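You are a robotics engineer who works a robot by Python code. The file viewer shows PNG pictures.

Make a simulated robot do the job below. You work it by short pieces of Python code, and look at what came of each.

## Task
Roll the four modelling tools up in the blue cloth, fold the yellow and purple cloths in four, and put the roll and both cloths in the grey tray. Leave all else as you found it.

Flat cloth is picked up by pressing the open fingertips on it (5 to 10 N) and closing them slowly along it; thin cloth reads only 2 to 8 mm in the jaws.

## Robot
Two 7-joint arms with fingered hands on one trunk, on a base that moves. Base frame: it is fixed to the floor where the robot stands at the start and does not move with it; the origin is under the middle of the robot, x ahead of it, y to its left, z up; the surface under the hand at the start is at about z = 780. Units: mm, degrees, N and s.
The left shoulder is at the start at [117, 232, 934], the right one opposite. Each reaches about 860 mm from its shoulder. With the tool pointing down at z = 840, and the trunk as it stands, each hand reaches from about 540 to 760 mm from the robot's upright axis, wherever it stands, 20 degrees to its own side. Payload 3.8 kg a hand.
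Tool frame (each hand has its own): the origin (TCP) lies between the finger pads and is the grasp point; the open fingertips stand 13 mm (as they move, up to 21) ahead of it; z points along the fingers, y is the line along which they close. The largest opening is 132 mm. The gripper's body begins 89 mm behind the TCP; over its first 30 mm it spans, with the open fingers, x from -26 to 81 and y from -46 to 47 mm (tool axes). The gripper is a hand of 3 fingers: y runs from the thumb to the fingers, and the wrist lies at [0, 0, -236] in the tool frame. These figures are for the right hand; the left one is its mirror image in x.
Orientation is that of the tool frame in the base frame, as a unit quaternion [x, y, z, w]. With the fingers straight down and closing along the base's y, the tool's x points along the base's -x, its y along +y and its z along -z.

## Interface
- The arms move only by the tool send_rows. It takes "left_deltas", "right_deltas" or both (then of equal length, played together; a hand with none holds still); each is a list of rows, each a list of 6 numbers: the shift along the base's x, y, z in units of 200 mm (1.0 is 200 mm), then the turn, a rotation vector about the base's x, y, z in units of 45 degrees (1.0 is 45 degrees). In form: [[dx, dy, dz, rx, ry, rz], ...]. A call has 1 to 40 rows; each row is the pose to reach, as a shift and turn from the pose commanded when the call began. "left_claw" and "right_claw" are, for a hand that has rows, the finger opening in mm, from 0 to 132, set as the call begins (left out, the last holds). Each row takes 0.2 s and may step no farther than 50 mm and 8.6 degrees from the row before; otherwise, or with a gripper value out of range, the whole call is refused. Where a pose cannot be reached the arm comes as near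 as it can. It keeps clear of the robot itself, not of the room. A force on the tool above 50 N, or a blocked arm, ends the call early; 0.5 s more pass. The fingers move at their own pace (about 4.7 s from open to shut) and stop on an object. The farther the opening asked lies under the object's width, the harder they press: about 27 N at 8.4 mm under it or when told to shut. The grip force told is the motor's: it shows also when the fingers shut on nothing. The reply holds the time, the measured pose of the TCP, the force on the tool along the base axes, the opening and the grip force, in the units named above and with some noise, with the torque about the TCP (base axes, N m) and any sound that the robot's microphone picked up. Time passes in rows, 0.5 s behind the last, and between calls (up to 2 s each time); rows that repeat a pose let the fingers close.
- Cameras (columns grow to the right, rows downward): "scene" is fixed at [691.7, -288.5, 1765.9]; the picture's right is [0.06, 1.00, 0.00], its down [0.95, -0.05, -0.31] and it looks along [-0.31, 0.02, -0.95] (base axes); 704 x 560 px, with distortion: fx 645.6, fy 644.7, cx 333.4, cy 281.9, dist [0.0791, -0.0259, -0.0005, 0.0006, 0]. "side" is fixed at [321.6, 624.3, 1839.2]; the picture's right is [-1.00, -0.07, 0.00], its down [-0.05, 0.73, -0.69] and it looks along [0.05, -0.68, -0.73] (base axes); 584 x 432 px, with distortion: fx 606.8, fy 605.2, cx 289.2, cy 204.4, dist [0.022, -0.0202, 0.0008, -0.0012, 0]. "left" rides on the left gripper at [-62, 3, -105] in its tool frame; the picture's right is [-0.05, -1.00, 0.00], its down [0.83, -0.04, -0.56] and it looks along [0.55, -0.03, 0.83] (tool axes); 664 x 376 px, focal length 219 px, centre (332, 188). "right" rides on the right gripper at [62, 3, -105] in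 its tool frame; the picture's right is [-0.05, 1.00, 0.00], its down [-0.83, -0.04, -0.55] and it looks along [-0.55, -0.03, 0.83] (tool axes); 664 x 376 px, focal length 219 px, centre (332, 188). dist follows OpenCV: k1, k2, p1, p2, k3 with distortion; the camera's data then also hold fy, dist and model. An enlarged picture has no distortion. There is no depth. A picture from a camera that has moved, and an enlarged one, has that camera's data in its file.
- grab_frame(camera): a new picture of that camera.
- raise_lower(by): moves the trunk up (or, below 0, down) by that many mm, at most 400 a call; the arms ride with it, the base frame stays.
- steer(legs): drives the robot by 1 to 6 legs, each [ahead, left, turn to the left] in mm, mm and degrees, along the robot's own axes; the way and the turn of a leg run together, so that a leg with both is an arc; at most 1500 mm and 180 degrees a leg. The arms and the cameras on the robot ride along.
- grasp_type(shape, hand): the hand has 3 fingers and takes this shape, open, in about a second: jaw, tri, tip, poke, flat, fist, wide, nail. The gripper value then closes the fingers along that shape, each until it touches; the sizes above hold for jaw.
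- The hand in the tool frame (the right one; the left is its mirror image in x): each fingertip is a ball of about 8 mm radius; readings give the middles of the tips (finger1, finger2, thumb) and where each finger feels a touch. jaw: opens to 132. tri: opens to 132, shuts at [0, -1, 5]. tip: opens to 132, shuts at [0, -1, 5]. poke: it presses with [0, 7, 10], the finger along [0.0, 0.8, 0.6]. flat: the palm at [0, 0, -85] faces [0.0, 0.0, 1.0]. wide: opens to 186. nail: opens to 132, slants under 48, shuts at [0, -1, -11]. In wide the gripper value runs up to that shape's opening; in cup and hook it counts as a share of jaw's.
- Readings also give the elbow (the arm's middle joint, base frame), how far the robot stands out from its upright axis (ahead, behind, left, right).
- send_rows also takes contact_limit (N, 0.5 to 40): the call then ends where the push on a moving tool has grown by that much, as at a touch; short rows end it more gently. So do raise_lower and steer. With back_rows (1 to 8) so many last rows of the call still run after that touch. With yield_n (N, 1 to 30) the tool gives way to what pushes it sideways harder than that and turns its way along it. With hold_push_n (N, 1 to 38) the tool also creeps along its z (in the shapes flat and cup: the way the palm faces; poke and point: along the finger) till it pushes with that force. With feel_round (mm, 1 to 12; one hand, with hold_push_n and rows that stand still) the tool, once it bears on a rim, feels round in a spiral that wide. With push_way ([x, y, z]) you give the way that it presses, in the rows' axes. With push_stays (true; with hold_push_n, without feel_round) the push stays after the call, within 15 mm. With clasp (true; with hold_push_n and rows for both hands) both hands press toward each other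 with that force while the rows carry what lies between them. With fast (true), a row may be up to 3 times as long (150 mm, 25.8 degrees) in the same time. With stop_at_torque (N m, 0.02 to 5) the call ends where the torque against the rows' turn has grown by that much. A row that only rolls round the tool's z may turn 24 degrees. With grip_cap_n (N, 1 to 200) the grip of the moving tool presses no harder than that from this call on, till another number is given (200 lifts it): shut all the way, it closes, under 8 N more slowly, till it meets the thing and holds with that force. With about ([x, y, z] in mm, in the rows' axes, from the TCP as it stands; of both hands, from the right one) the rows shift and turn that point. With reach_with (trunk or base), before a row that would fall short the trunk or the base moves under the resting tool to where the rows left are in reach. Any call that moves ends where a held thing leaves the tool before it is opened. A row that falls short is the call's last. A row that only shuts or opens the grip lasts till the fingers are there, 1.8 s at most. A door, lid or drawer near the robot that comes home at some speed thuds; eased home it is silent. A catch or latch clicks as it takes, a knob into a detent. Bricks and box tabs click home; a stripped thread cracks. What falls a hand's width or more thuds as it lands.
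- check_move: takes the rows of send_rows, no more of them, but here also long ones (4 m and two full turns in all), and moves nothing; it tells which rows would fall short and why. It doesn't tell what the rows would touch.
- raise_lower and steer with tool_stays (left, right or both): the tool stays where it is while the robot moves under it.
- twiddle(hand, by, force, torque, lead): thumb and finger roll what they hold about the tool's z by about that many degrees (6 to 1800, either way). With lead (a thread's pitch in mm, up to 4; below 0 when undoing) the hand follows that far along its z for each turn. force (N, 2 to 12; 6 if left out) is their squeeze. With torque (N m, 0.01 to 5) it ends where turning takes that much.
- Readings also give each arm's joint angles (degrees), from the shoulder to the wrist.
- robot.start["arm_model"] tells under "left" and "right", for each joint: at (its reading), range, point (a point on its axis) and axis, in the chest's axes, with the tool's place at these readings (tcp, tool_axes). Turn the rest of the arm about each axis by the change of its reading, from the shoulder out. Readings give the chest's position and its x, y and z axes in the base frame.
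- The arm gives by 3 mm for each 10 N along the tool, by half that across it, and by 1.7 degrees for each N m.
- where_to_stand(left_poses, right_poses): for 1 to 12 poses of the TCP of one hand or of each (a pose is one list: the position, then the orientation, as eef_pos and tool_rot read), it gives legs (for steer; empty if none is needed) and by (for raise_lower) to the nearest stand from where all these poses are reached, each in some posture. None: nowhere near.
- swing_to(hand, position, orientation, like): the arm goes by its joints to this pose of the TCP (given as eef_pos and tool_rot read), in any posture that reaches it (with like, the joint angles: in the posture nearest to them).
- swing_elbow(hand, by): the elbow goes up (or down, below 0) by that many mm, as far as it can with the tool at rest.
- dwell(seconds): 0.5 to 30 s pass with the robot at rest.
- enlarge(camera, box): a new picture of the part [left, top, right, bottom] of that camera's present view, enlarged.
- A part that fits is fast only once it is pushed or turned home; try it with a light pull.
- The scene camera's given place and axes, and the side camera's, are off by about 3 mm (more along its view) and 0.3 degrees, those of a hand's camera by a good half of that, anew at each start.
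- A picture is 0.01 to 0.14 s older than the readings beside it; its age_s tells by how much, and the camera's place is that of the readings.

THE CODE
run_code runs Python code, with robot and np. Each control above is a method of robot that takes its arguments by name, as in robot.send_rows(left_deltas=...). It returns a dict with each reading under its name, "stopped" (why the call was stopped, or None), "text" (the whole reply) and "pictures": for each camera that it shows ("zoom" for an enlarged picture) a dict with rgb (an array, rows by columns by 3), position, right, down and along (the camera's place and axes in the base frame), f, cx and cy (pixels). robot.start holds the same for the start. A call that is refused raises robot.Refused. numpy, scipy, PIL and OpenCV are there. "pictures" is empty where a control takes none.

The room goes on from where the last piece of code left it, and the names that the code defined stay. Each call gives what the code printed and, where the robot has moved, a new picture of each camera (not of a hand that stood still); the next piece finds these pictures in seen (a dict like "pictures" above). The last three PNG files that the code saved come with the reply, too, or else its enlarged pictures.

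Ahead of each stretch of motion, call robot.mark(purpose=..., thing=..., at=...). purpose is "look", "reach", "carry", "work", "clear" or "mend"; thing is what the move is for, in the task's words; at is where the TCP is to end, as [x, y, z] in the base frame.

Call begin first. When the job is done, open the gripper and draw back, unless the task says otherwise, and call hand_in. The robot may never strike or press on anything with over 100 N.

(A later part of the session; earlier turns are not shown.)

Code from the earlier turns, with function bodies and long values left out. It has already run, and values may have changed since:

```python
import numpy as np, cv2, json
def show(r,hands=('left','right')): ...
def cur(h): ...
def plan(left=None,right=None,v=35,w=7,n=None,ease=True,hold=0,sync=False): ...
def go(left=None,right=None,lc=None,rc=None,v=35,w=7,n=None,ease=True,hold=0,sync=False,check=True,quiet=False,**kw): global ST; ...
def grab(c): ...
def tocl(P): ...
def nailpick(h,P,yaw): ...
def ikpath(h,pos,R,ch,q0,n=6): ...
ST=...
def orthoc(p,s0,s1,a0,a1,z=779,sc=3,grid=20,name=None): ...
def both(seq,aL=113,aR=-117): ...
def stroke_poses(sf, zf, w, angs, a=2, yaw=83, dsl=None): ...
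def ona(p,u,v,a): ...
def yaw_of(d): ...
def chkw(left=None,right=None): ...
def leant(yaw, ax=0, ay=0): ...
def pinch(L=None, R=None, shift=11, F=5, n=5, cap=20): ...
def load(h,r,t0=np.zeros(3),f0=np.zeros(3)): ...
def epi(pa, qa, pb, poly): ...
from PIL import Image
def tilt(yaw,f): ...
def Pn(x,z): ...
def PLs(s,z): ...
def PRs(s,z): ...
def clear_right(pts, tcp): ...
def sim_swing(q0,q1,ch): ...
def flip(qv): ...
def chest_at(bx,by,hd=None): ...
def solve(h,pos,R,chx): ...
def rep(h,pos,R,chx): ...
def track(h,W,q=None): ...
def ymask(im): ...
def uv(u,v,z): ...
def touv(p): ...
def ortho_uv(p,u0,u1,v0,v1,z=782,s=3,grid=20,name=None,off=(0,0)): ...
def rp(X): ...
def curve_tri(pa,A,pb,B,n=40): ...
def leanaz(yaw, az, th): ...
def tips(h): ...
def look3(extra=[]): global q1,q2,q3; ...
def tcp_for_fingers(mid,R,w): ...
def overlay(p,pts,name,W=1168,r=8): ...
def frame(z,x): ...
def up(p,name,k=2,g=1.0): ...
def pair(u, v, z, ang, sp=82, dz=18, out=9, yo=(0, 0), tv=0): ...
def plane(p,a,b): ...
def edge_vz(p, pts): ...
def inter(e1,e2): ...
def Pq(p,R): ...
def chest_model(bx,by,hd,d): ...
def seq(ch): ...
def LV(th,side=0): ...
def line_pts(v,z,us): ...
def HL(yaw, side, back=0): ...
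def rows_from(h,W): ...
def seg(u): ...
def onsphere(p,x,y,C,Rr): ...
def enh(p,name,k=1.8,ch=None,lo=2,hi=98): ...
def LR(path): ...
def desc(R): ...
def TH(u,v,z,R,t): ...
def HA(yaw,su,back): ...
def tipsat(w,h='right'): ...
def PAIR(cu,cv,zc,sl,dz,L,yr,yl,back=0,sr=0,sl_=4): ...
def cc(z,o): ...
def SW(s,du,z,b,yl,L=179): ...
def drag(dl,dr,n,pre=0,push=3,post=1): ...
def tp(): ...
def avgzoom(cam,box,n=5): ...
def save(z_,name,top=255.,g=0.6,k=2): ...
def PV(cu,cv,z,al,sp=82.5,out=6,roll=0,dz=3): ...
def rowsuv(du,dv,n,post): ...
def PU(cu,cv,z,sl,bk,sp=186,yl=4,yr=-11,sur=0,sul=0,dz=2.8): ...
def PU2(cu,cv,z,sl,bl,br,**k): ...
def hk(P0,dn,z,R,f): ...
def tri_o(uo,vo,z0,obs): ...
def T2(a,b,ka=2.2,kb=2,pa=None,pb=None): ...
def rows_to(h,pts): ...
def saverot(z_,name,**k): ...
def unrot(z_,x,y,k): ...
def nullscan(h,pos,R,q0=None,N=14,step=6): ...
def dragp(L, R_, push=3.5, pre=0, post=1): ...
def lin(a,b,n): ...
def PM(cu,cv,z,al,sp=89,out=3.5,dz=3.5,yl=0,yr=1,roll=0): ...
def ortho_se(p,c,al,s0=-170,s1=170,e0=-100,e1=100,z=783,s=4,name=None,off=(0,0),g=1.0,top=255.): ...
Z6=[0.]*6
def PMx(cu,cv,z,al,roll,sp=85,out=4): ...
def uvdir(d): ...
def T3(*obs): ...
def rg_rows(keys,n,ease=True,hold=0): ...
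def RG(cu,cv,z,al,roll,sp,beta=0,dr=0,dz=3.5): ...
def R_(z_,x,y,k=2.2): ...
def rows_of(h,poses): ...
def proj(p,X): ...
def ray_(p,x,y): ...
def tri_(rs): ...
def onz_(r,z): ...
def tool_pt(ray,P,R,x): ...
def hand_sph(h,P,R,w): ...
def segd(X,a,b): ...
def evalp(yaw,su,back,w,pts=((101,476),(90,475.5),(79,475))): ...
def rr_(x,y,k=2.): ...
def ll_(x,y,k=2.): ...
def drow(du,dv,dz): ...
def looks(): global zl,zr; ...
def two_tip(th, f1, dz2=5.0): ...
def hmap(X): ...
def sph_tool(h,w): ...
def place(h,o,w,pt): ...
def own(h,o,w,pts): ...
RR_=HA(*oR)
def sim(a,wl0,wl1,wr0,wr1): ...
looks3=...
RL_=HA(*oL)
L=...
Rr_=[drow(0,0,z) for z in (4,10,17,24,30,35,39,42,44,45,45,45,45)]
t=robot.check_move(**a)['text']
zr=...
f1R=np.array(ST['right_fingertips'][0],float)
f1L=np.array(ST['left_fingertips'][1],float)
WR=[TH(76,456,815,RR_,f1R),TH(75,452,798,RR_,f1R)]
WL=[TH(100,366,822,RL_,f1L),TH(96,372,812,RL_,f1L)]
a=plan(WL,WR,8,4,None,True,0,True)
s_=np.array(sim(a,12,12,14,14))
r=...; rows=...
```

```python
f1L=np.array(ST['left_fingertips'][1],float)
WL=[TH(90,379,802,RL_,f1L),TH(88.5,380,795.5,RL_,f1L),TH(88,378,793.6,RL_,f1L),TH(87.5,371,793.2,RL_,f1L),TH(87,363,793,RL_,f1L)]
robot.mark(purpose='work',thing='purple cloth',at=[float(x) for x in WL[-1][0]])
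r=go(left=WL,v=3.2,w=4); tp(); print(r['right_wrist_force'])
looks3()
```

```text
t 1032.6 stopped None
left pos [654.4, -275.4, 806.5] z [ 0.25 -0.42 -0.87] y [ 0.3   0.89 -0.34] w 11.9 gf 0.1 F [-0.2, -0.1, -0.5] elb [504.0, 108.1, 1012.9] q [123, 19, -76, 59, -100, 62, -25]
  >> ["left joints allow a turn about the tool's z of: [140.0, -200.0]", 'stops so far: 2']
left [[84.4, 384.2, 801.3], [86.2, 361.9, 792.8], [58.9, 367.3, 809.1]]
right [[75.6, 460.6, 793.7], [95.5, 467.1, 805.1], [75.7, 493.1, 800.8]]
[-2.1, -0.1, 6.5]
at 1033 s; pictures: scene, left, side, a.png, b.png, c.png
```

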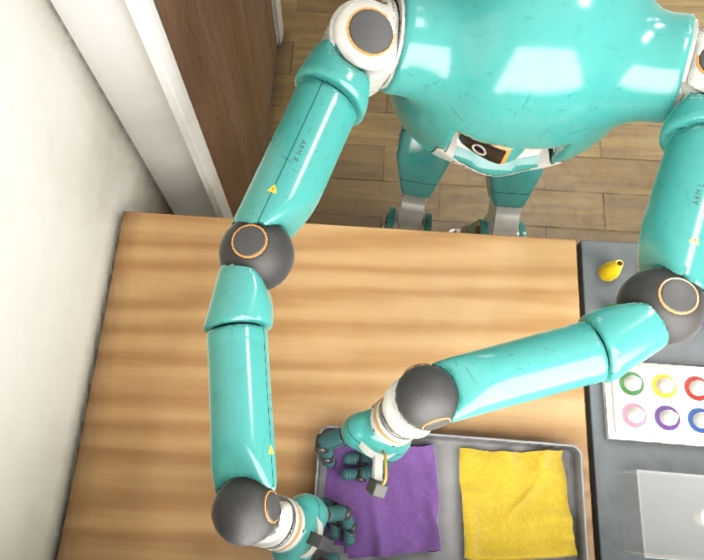

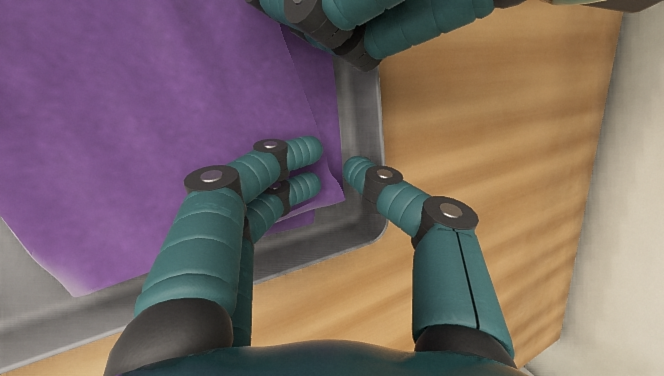

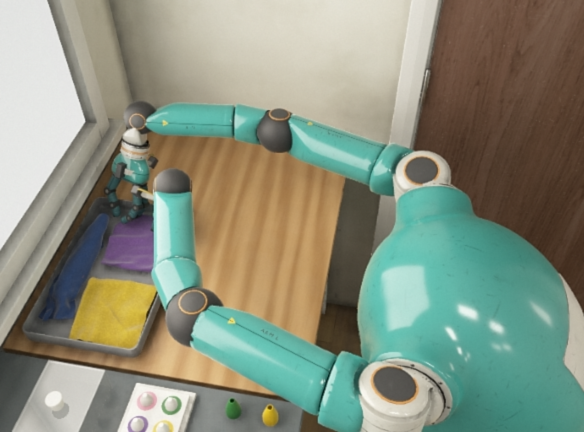

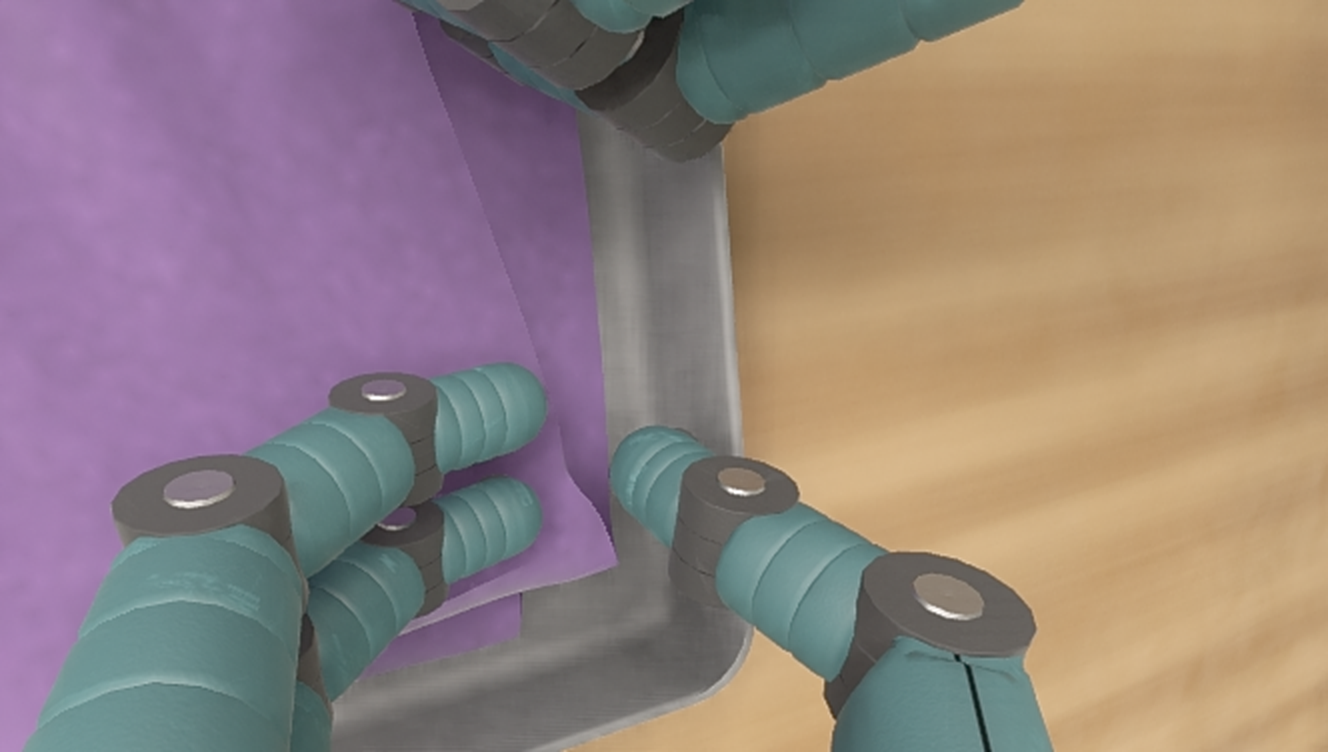

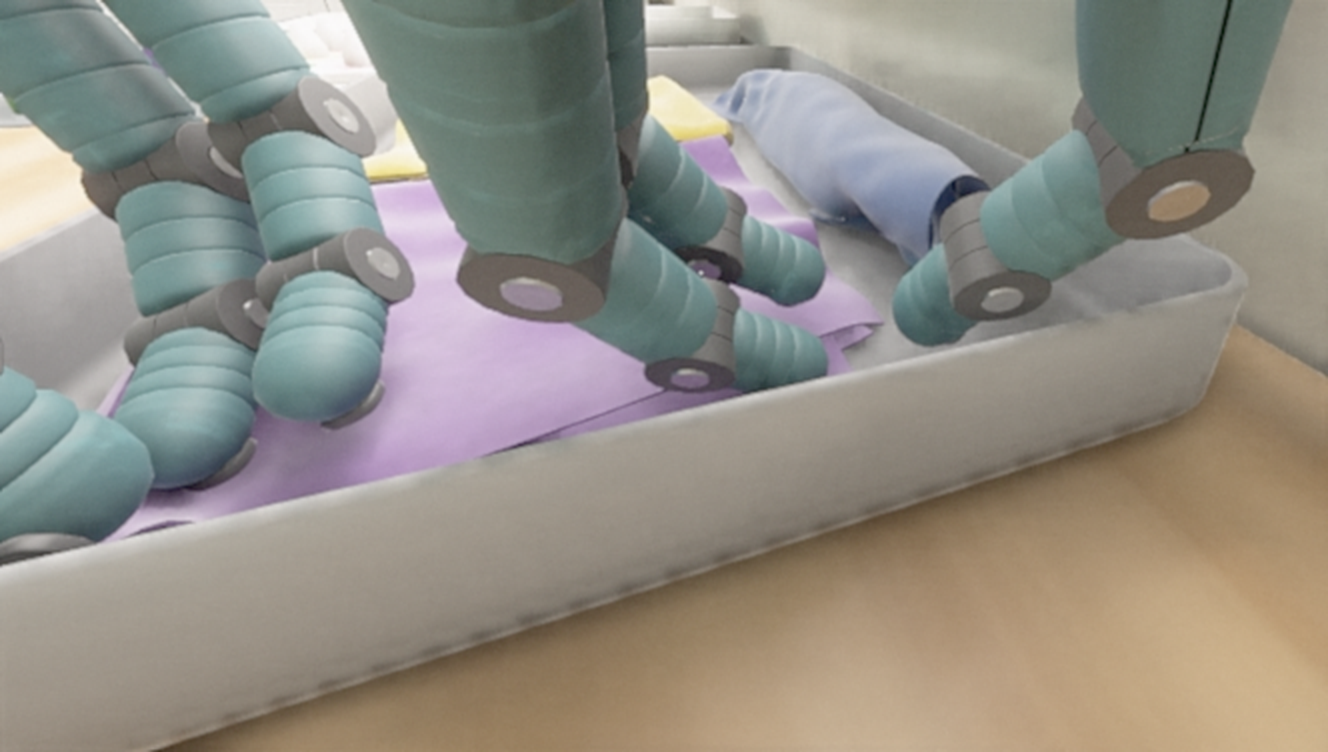

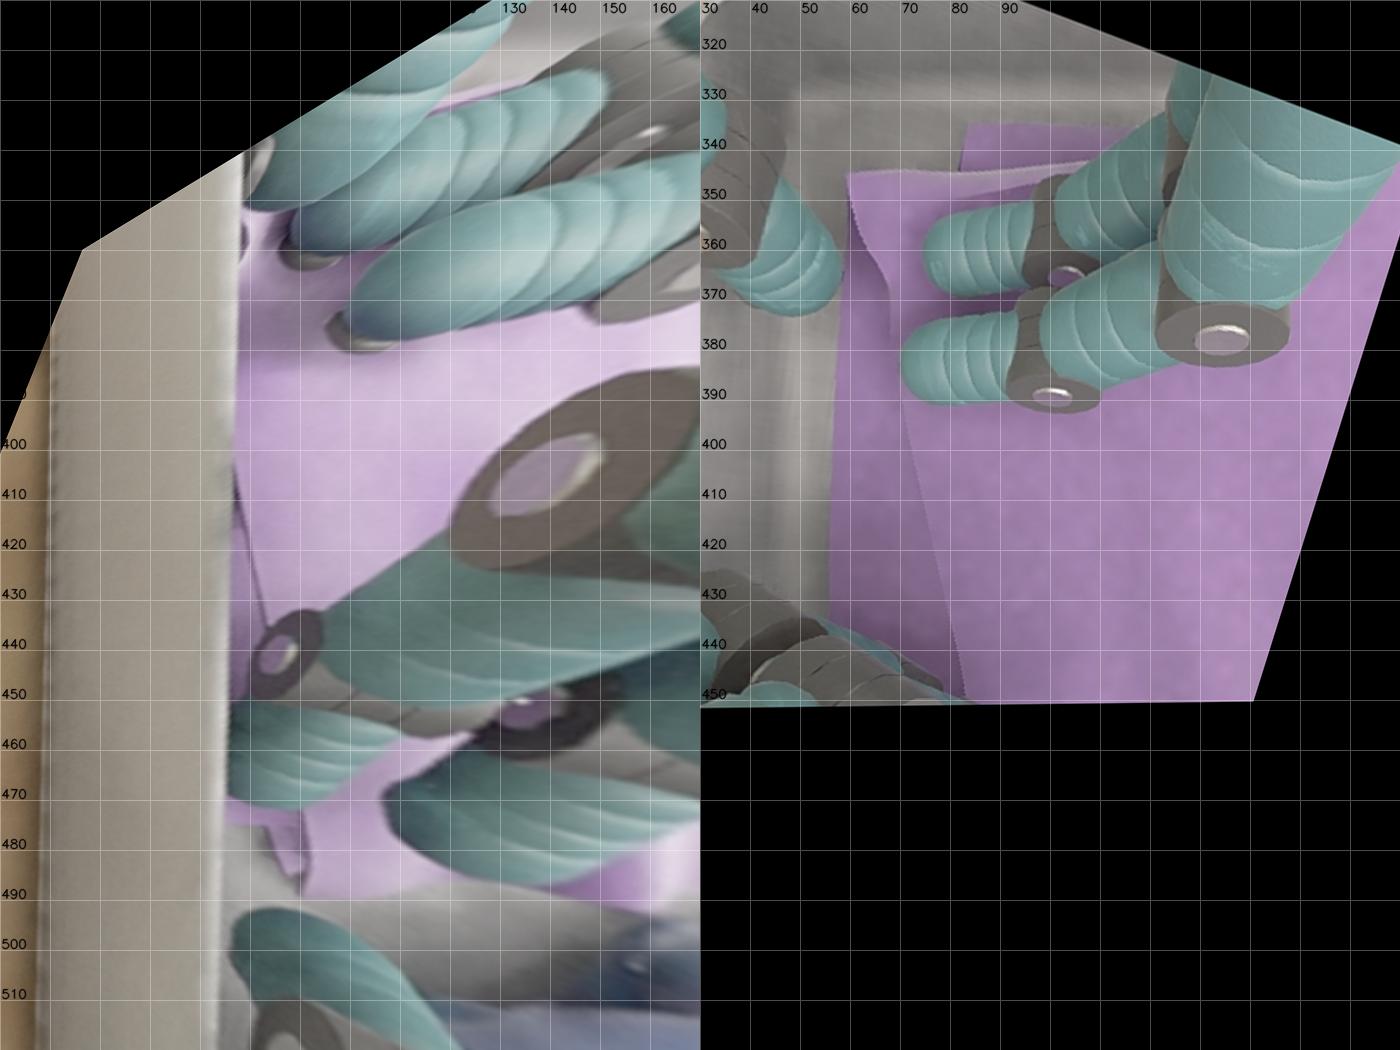

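```python
r=robot.send_rows(right_deltas=[Z6]*4,hold_push_n=13,push_way=[0,0,-1],push_stays=True); ST.update(r); show(r,['right'])
rows=[Z6]*3+[drow(-0.5*s,-14*s,0) for s in (0.08,0.22,0.38,0.54,0.7,0.86,1)]
robot.mark(purpose='work',thing='purple cloth',at=[float(x) for x in cur('left')[0]+uvdir([0,-14])+[0,0,-2.5]])
r=robot.send_rows(left_deltas=rows,hold_push_n=1.8,push_way=[0,0,-1]); ST.update(r); show(r); tp()
looks3()
```

```text
t 1033.8 stopped None
right pos [762.6, -284.6, 802.9] z [ 0.24  0.42 -0.87] y [-0.89  0.45 -0.03] w 14.0 gf 0.0 F [-3.1, 0.7, 11.5] elb [409.0, -367.0, 1001.0] q [113, 46, -67, 35, -70, 77, 26]
t 1036.3 stopped None
left pos [641.2, -273.5, 803.0] z [ 0.25 -0.42 -0.87] y [ 0.3   0.89 -0.34] w 11.2 gf 0.1 F [0.8, -0.3, 3.1] elb [507.0, 114.1, 1012.0] q [123, 20, -76, 63, -101, 62, -21]
right pos [762.6, -285.3, 804.1] z [ 0.24  0.42 -0.87] y [-0.89  0.45 -0.03] w 12.6 gf 0.0 F [-3.2, -0.5, 13.9] elb [409.0, -367.0, 1002.0] q [113, 46, -67, 34, -70, 77, 26]
left [[84.7, 370.9, 797.8], [84.5, 348.7, 789.7], [59.2, 354.0, 805.6]]
right [[75.5, 460.5, 793.3], [95.4, 466.9, 805.3], [75.8, 493.0, 801.0]]
at 1036 s; pictures: scene, left, side, a.png, b.png, c.png
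```

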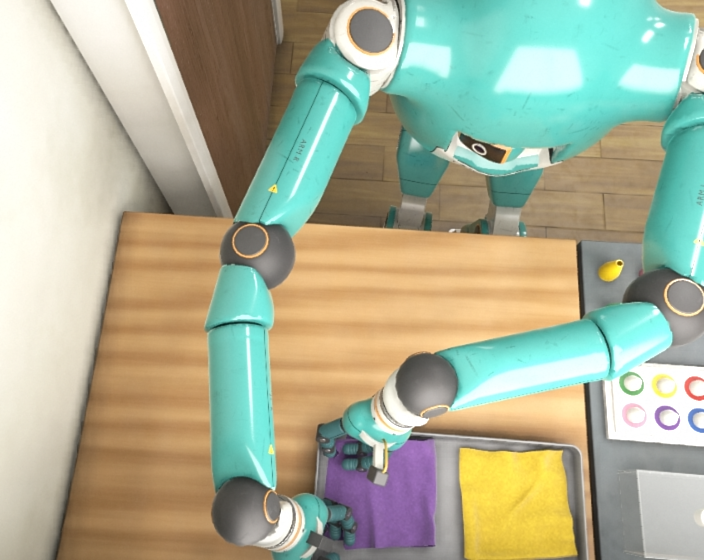

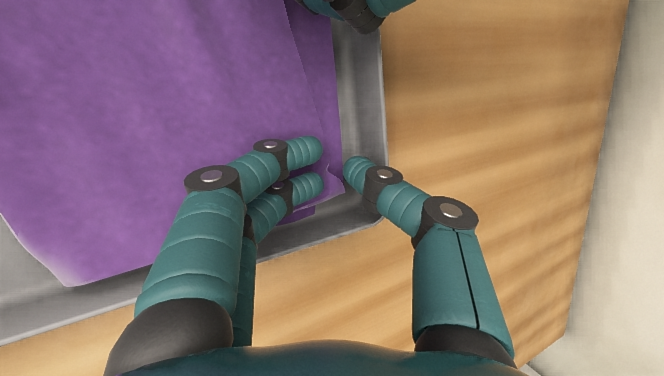

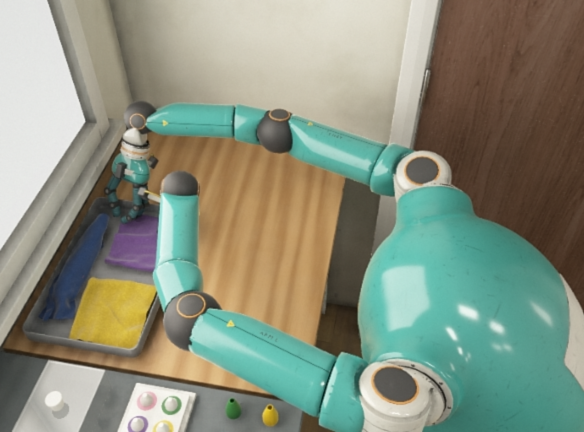

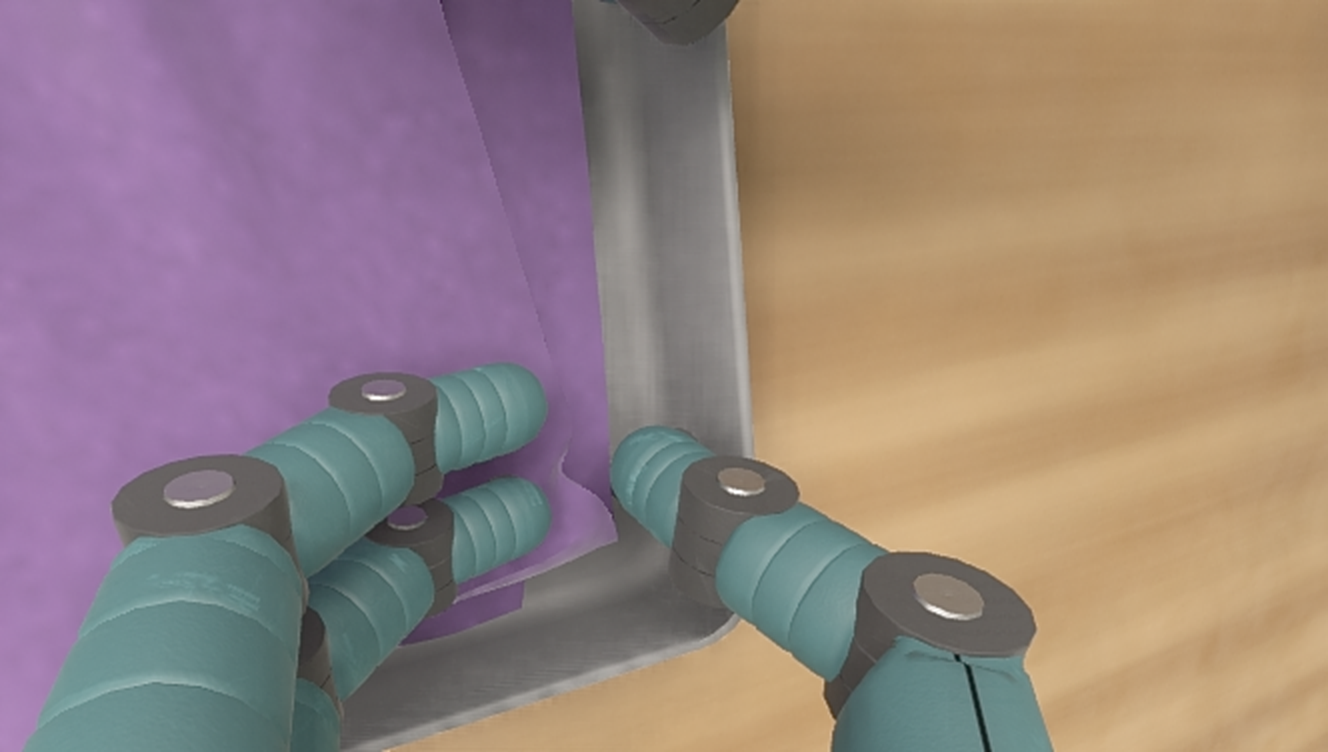

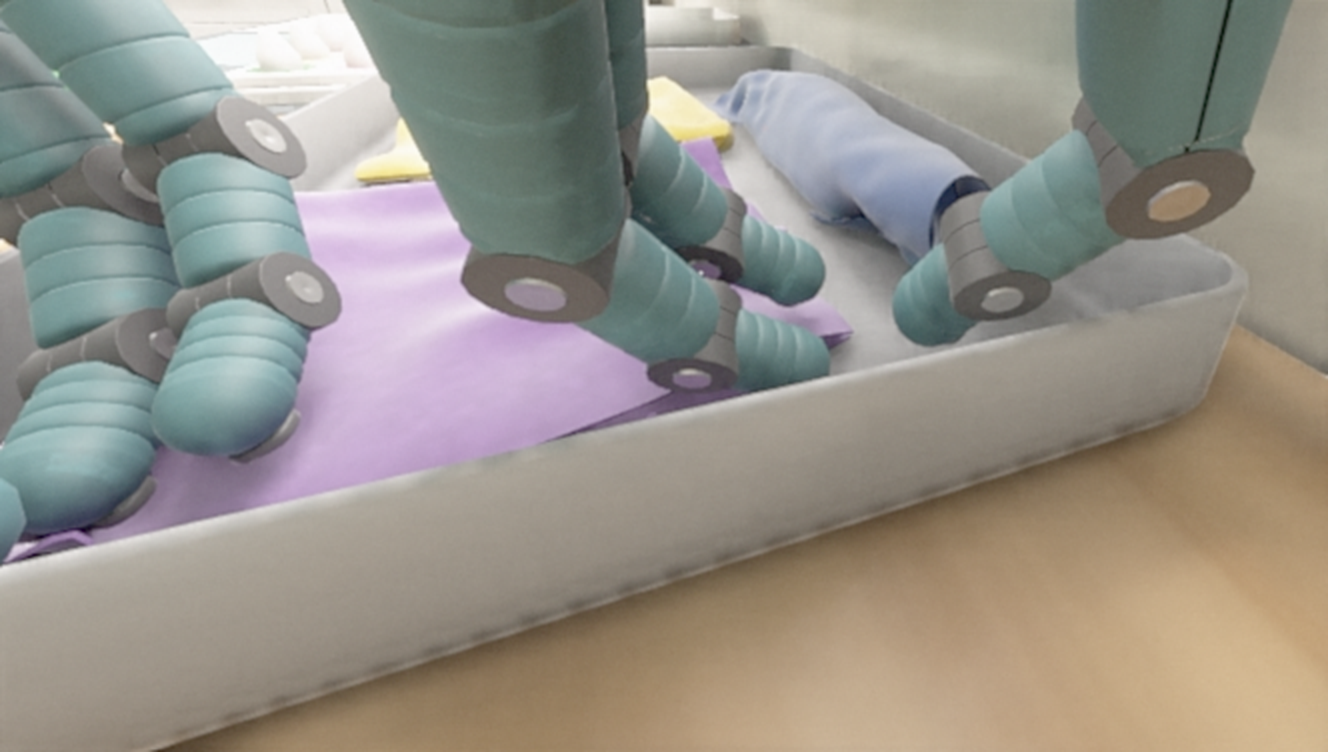

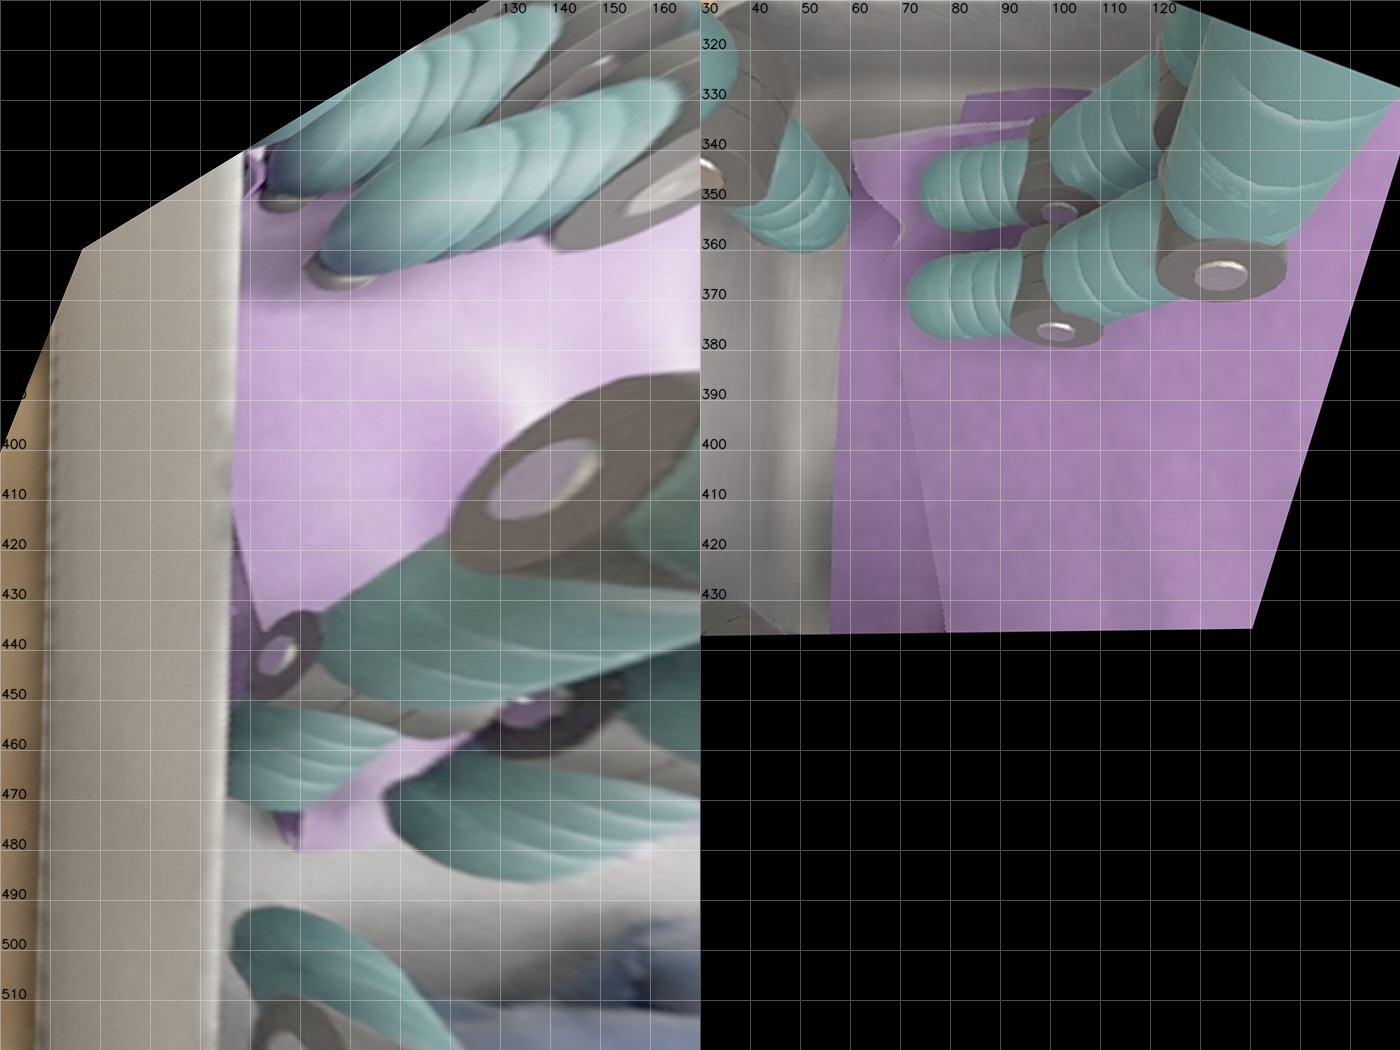

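```python
L=[drow(0,0,3),drow(0,0,8),drow(1,0,16),drow(5,0,26),drow(14,1,35),drow(26,3,42),drow(38,5,46),drow(45,6,48)]
Rr_=[drow(0,0,z) for z in (2,6,13,22,32,41,47,50)]
a=dict(left_deltas=L,right_deltas=Rr_); t=robot.check_move(**a)['text']; s_=np.array(sim(a,12,12,14,14)); print(t[:22],s_.min(0))
if 'every row is in reach' in t:
    robot.mark(purpose='clear',thing='purple cloth',at=[float(x) for x in cur('right')[0]+[0,0,50]])
    r=robot.send_rows(**a); ST.update(r); show(r); tp()
    zl=avgzoom('left',[100,0,460,280],n=5); save(zl,'a.png',k=2.0,g=0.7)
    zr=avgzoom('right',[260,20,660,290],n=5); saverot(zr,'b.png',k=2.0,g=0.6)
    f=lambda z_:ortho_uv(dict(z_,rgb=(np.clip(z_['rgb']/255,0,1)**0.6*255).astype(np.uint8)),30,170,310,520,z=787,s=5,grid=10)
    Image.fromarray(np.hstack([f(zr),f(zl)])).save('c.png')
```

```text
every row is in reach
 [ 47   6  12 787 784]
t 1038.3 stopped None
left pos [653.5, -230.1, 849.2] z [ 0.25 -0.42 -0.87] y [ 0.3   0.89 -0.34] w 11.9 gf 0.0 F [-0.4, 0.1, -0.6] elb [521.0, 158.1, 1036.0] q [125, 29, -74, 72, -98, 66, -21]
right pos [763.4, -286.0, 845.6] z [ 0.24  0.42 -0.88] y [-0.89  0.45 -0.03] w 13.3 gf 0.1 F [-0.8, 0.2, -0.3] elb [408.8, -365.1, 1024.0] q [117, 47, -66, 34, -71, 81, 27]
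left [[129.3, 377.7, 844.0], [130.5, 355.1, 835.7], [103.7, 360.8, 851.8]]
right [[74.0, 460.6, 835.3], [94.8, 467.8, 846.7], [75.2, 493.8, 842.5]]
at 1038 s; pictures: scene, right, left, side, a.png, b.png, c.png
```

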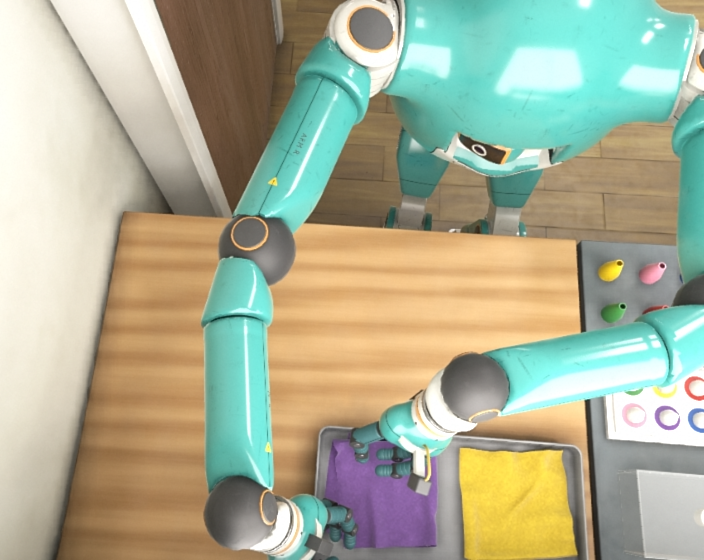

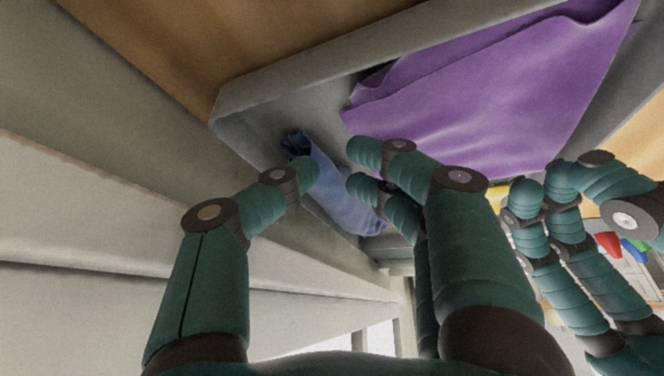

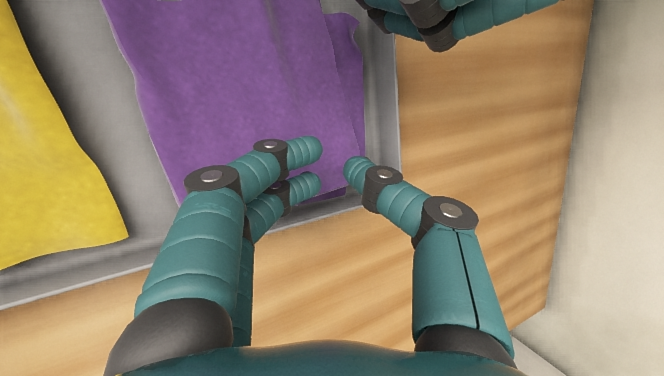

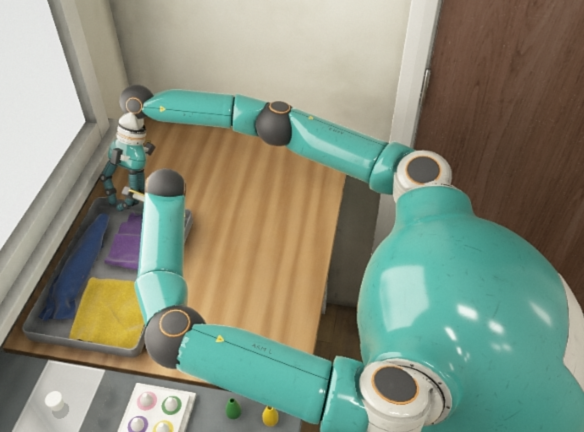

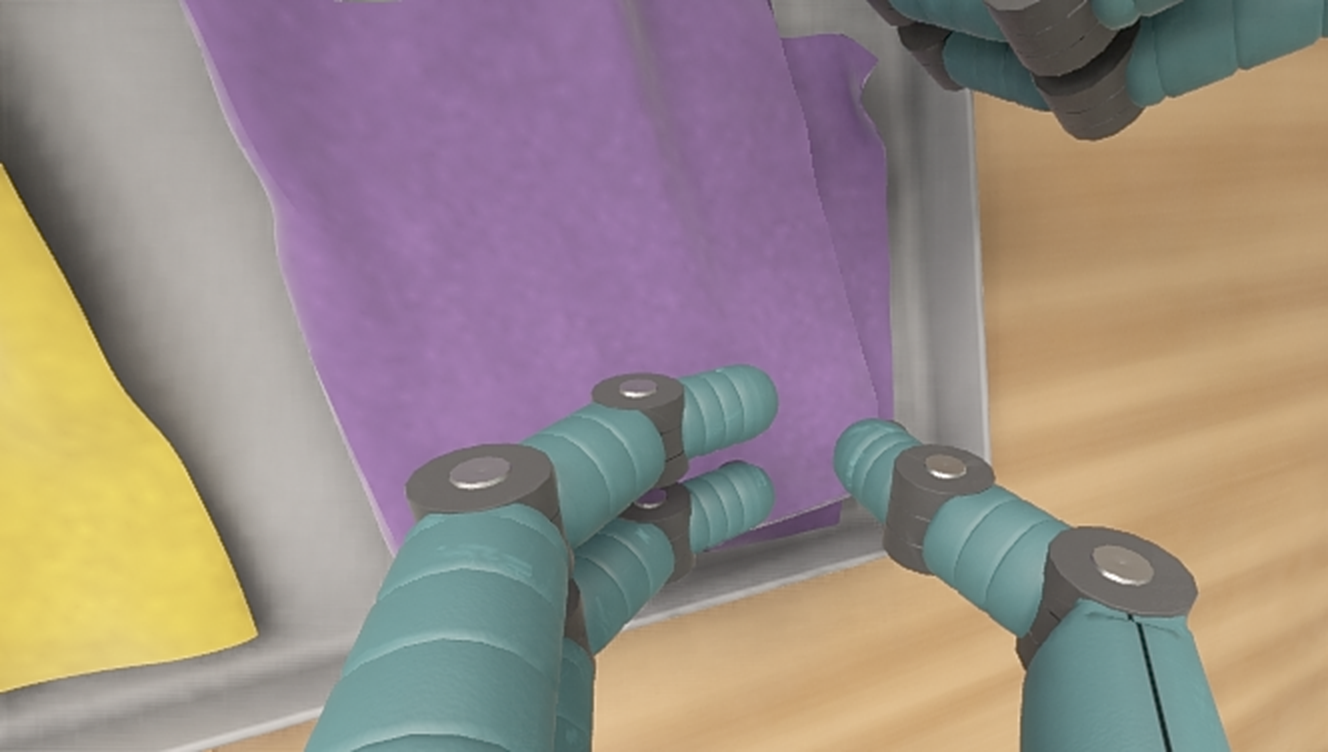

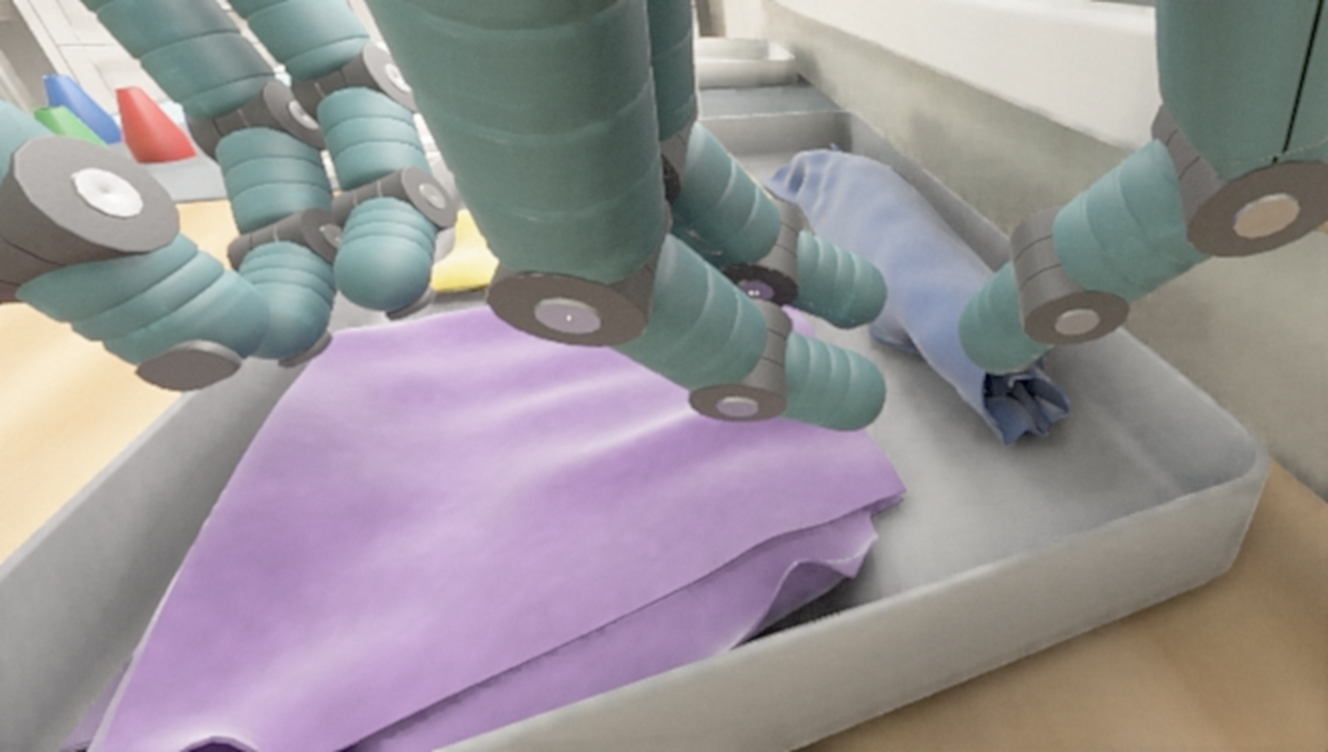

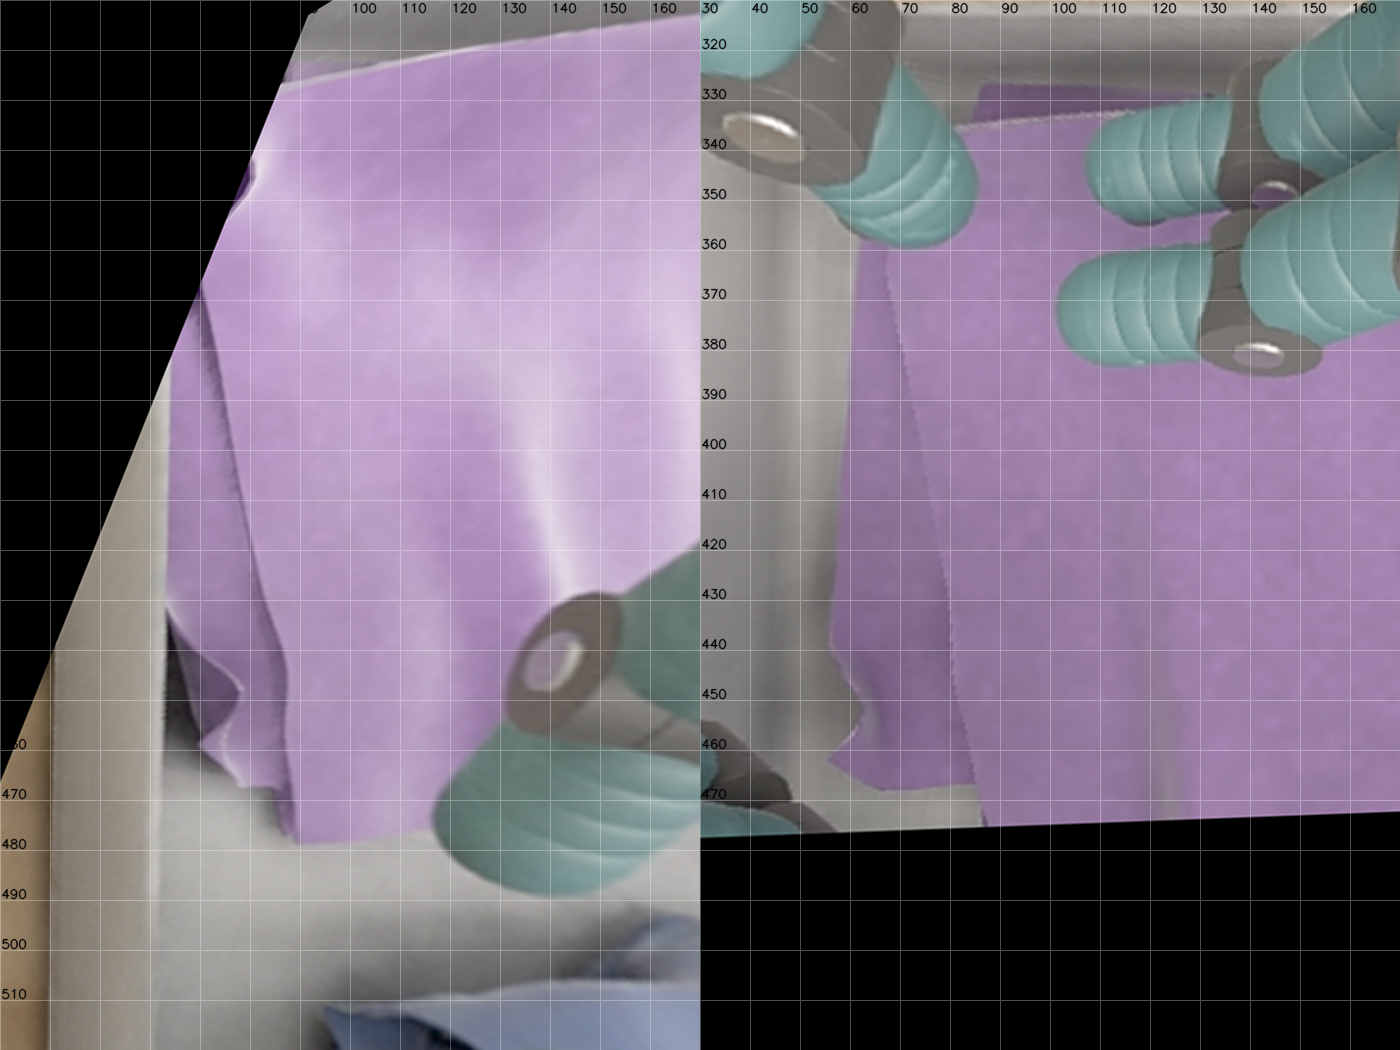

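```python
H_,W_=zr['rgb'].shape[:2]
print('T_R',tri_([ll_(879,60),rr_(855,577)]),'B_R',onz_(rr_(905,491),787),'T_L',onz_(rr_(903,501),785))
WL=[(uv(215,325,885),HA(-11,19,13)),(uv(300,230,930),HA(-5,10,2))]
WR=[(uv(80,400,885),HA(64,-18,7)),(uv(80,320,900),HA(63,-9,2)),(uv(75,240,905),HA(62,-3,-2))]
track('right',WR)
a=plan(WL,WR,22,6,None,True,0,False); s_=np.array(sim(a,12,90,14,90)); print(len(s_),s_.min(0))
t=robot.check_move(**a)['text']; print(t[:22])
if 'every row is in reach' in t and s_[:,:3].min()>15:
    robot.mark(purpose='clear',thing='grey tray',at=[float(x) for x in WR[-1][0]])
    r=robot.send_rows(**a,left_claw=90,right_claw=90); ST.update(r); show(r); tp()
    zs=avgzoom('scene',[300,400,600,560]); save(zs,'a.png',k=2,g=0.85)
    zd=avgzoom('side',[10,185,210,370],n=6); save(zd,'b.png',k=2.2,g=0.6)
```

```text
T_R (array([ 61.2, 456.9, 797.8]), [0.2, 0.2]) B_R [ 88.7 478.1] T_L [ 87.5 477.1]
r [ 686. -274.  885.] err 0.0 [120, 61, -70, 67, -74, 85, 49] elb [ 366. -426. 1056.] clr 171
r [ 606. -264.  900.] err 0.0 [123, 68, -72, 86, -74, 92, 63] elb [ 340. -448. 1078.] clr 150
r [ 526. -259.  905.] err 0.0 [125, 74, -72, 102, -71, 97, 75] elb [ 312. -468. 1091.] clr 126
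13 [ 49  34  38 831 829]
every row is in reach

t 1041.4 stopped None
left pos [544.0, -34.7, 930.2] z [ 0.02 -0.18 -0.98] y [ 0.09  0.98 -0.18] w 89.6 gf 0.1 F [-0.4, 0.0, -0.5] elb [514.8, 298.1, 1096.7] q [130, 55, -67, 103, -74, 91, -4]
right pos [526.8, -259.2, 904.2] z [-0.03  0.06 -1.  ] y [-0.88  0.47  0.05] w 87.5 gf 0.0 F [-0.5, 0.3, 0.0] elb [312.2, -467.9, 1090.1] q [126, 74, -72, 102, -71, 97, 75]
left [[351.1, 240.0, 915.4], [351.1, 216.4, 915.5], [245.7, 231.7, 934.7]]
right [[83.7, 185.7, 901.4], [105.6, 194.4, 903.0], [56.4, 289.8, 897.3]]
at 1041 s; pictures: scene, right, left, side, a.png, b.png
```

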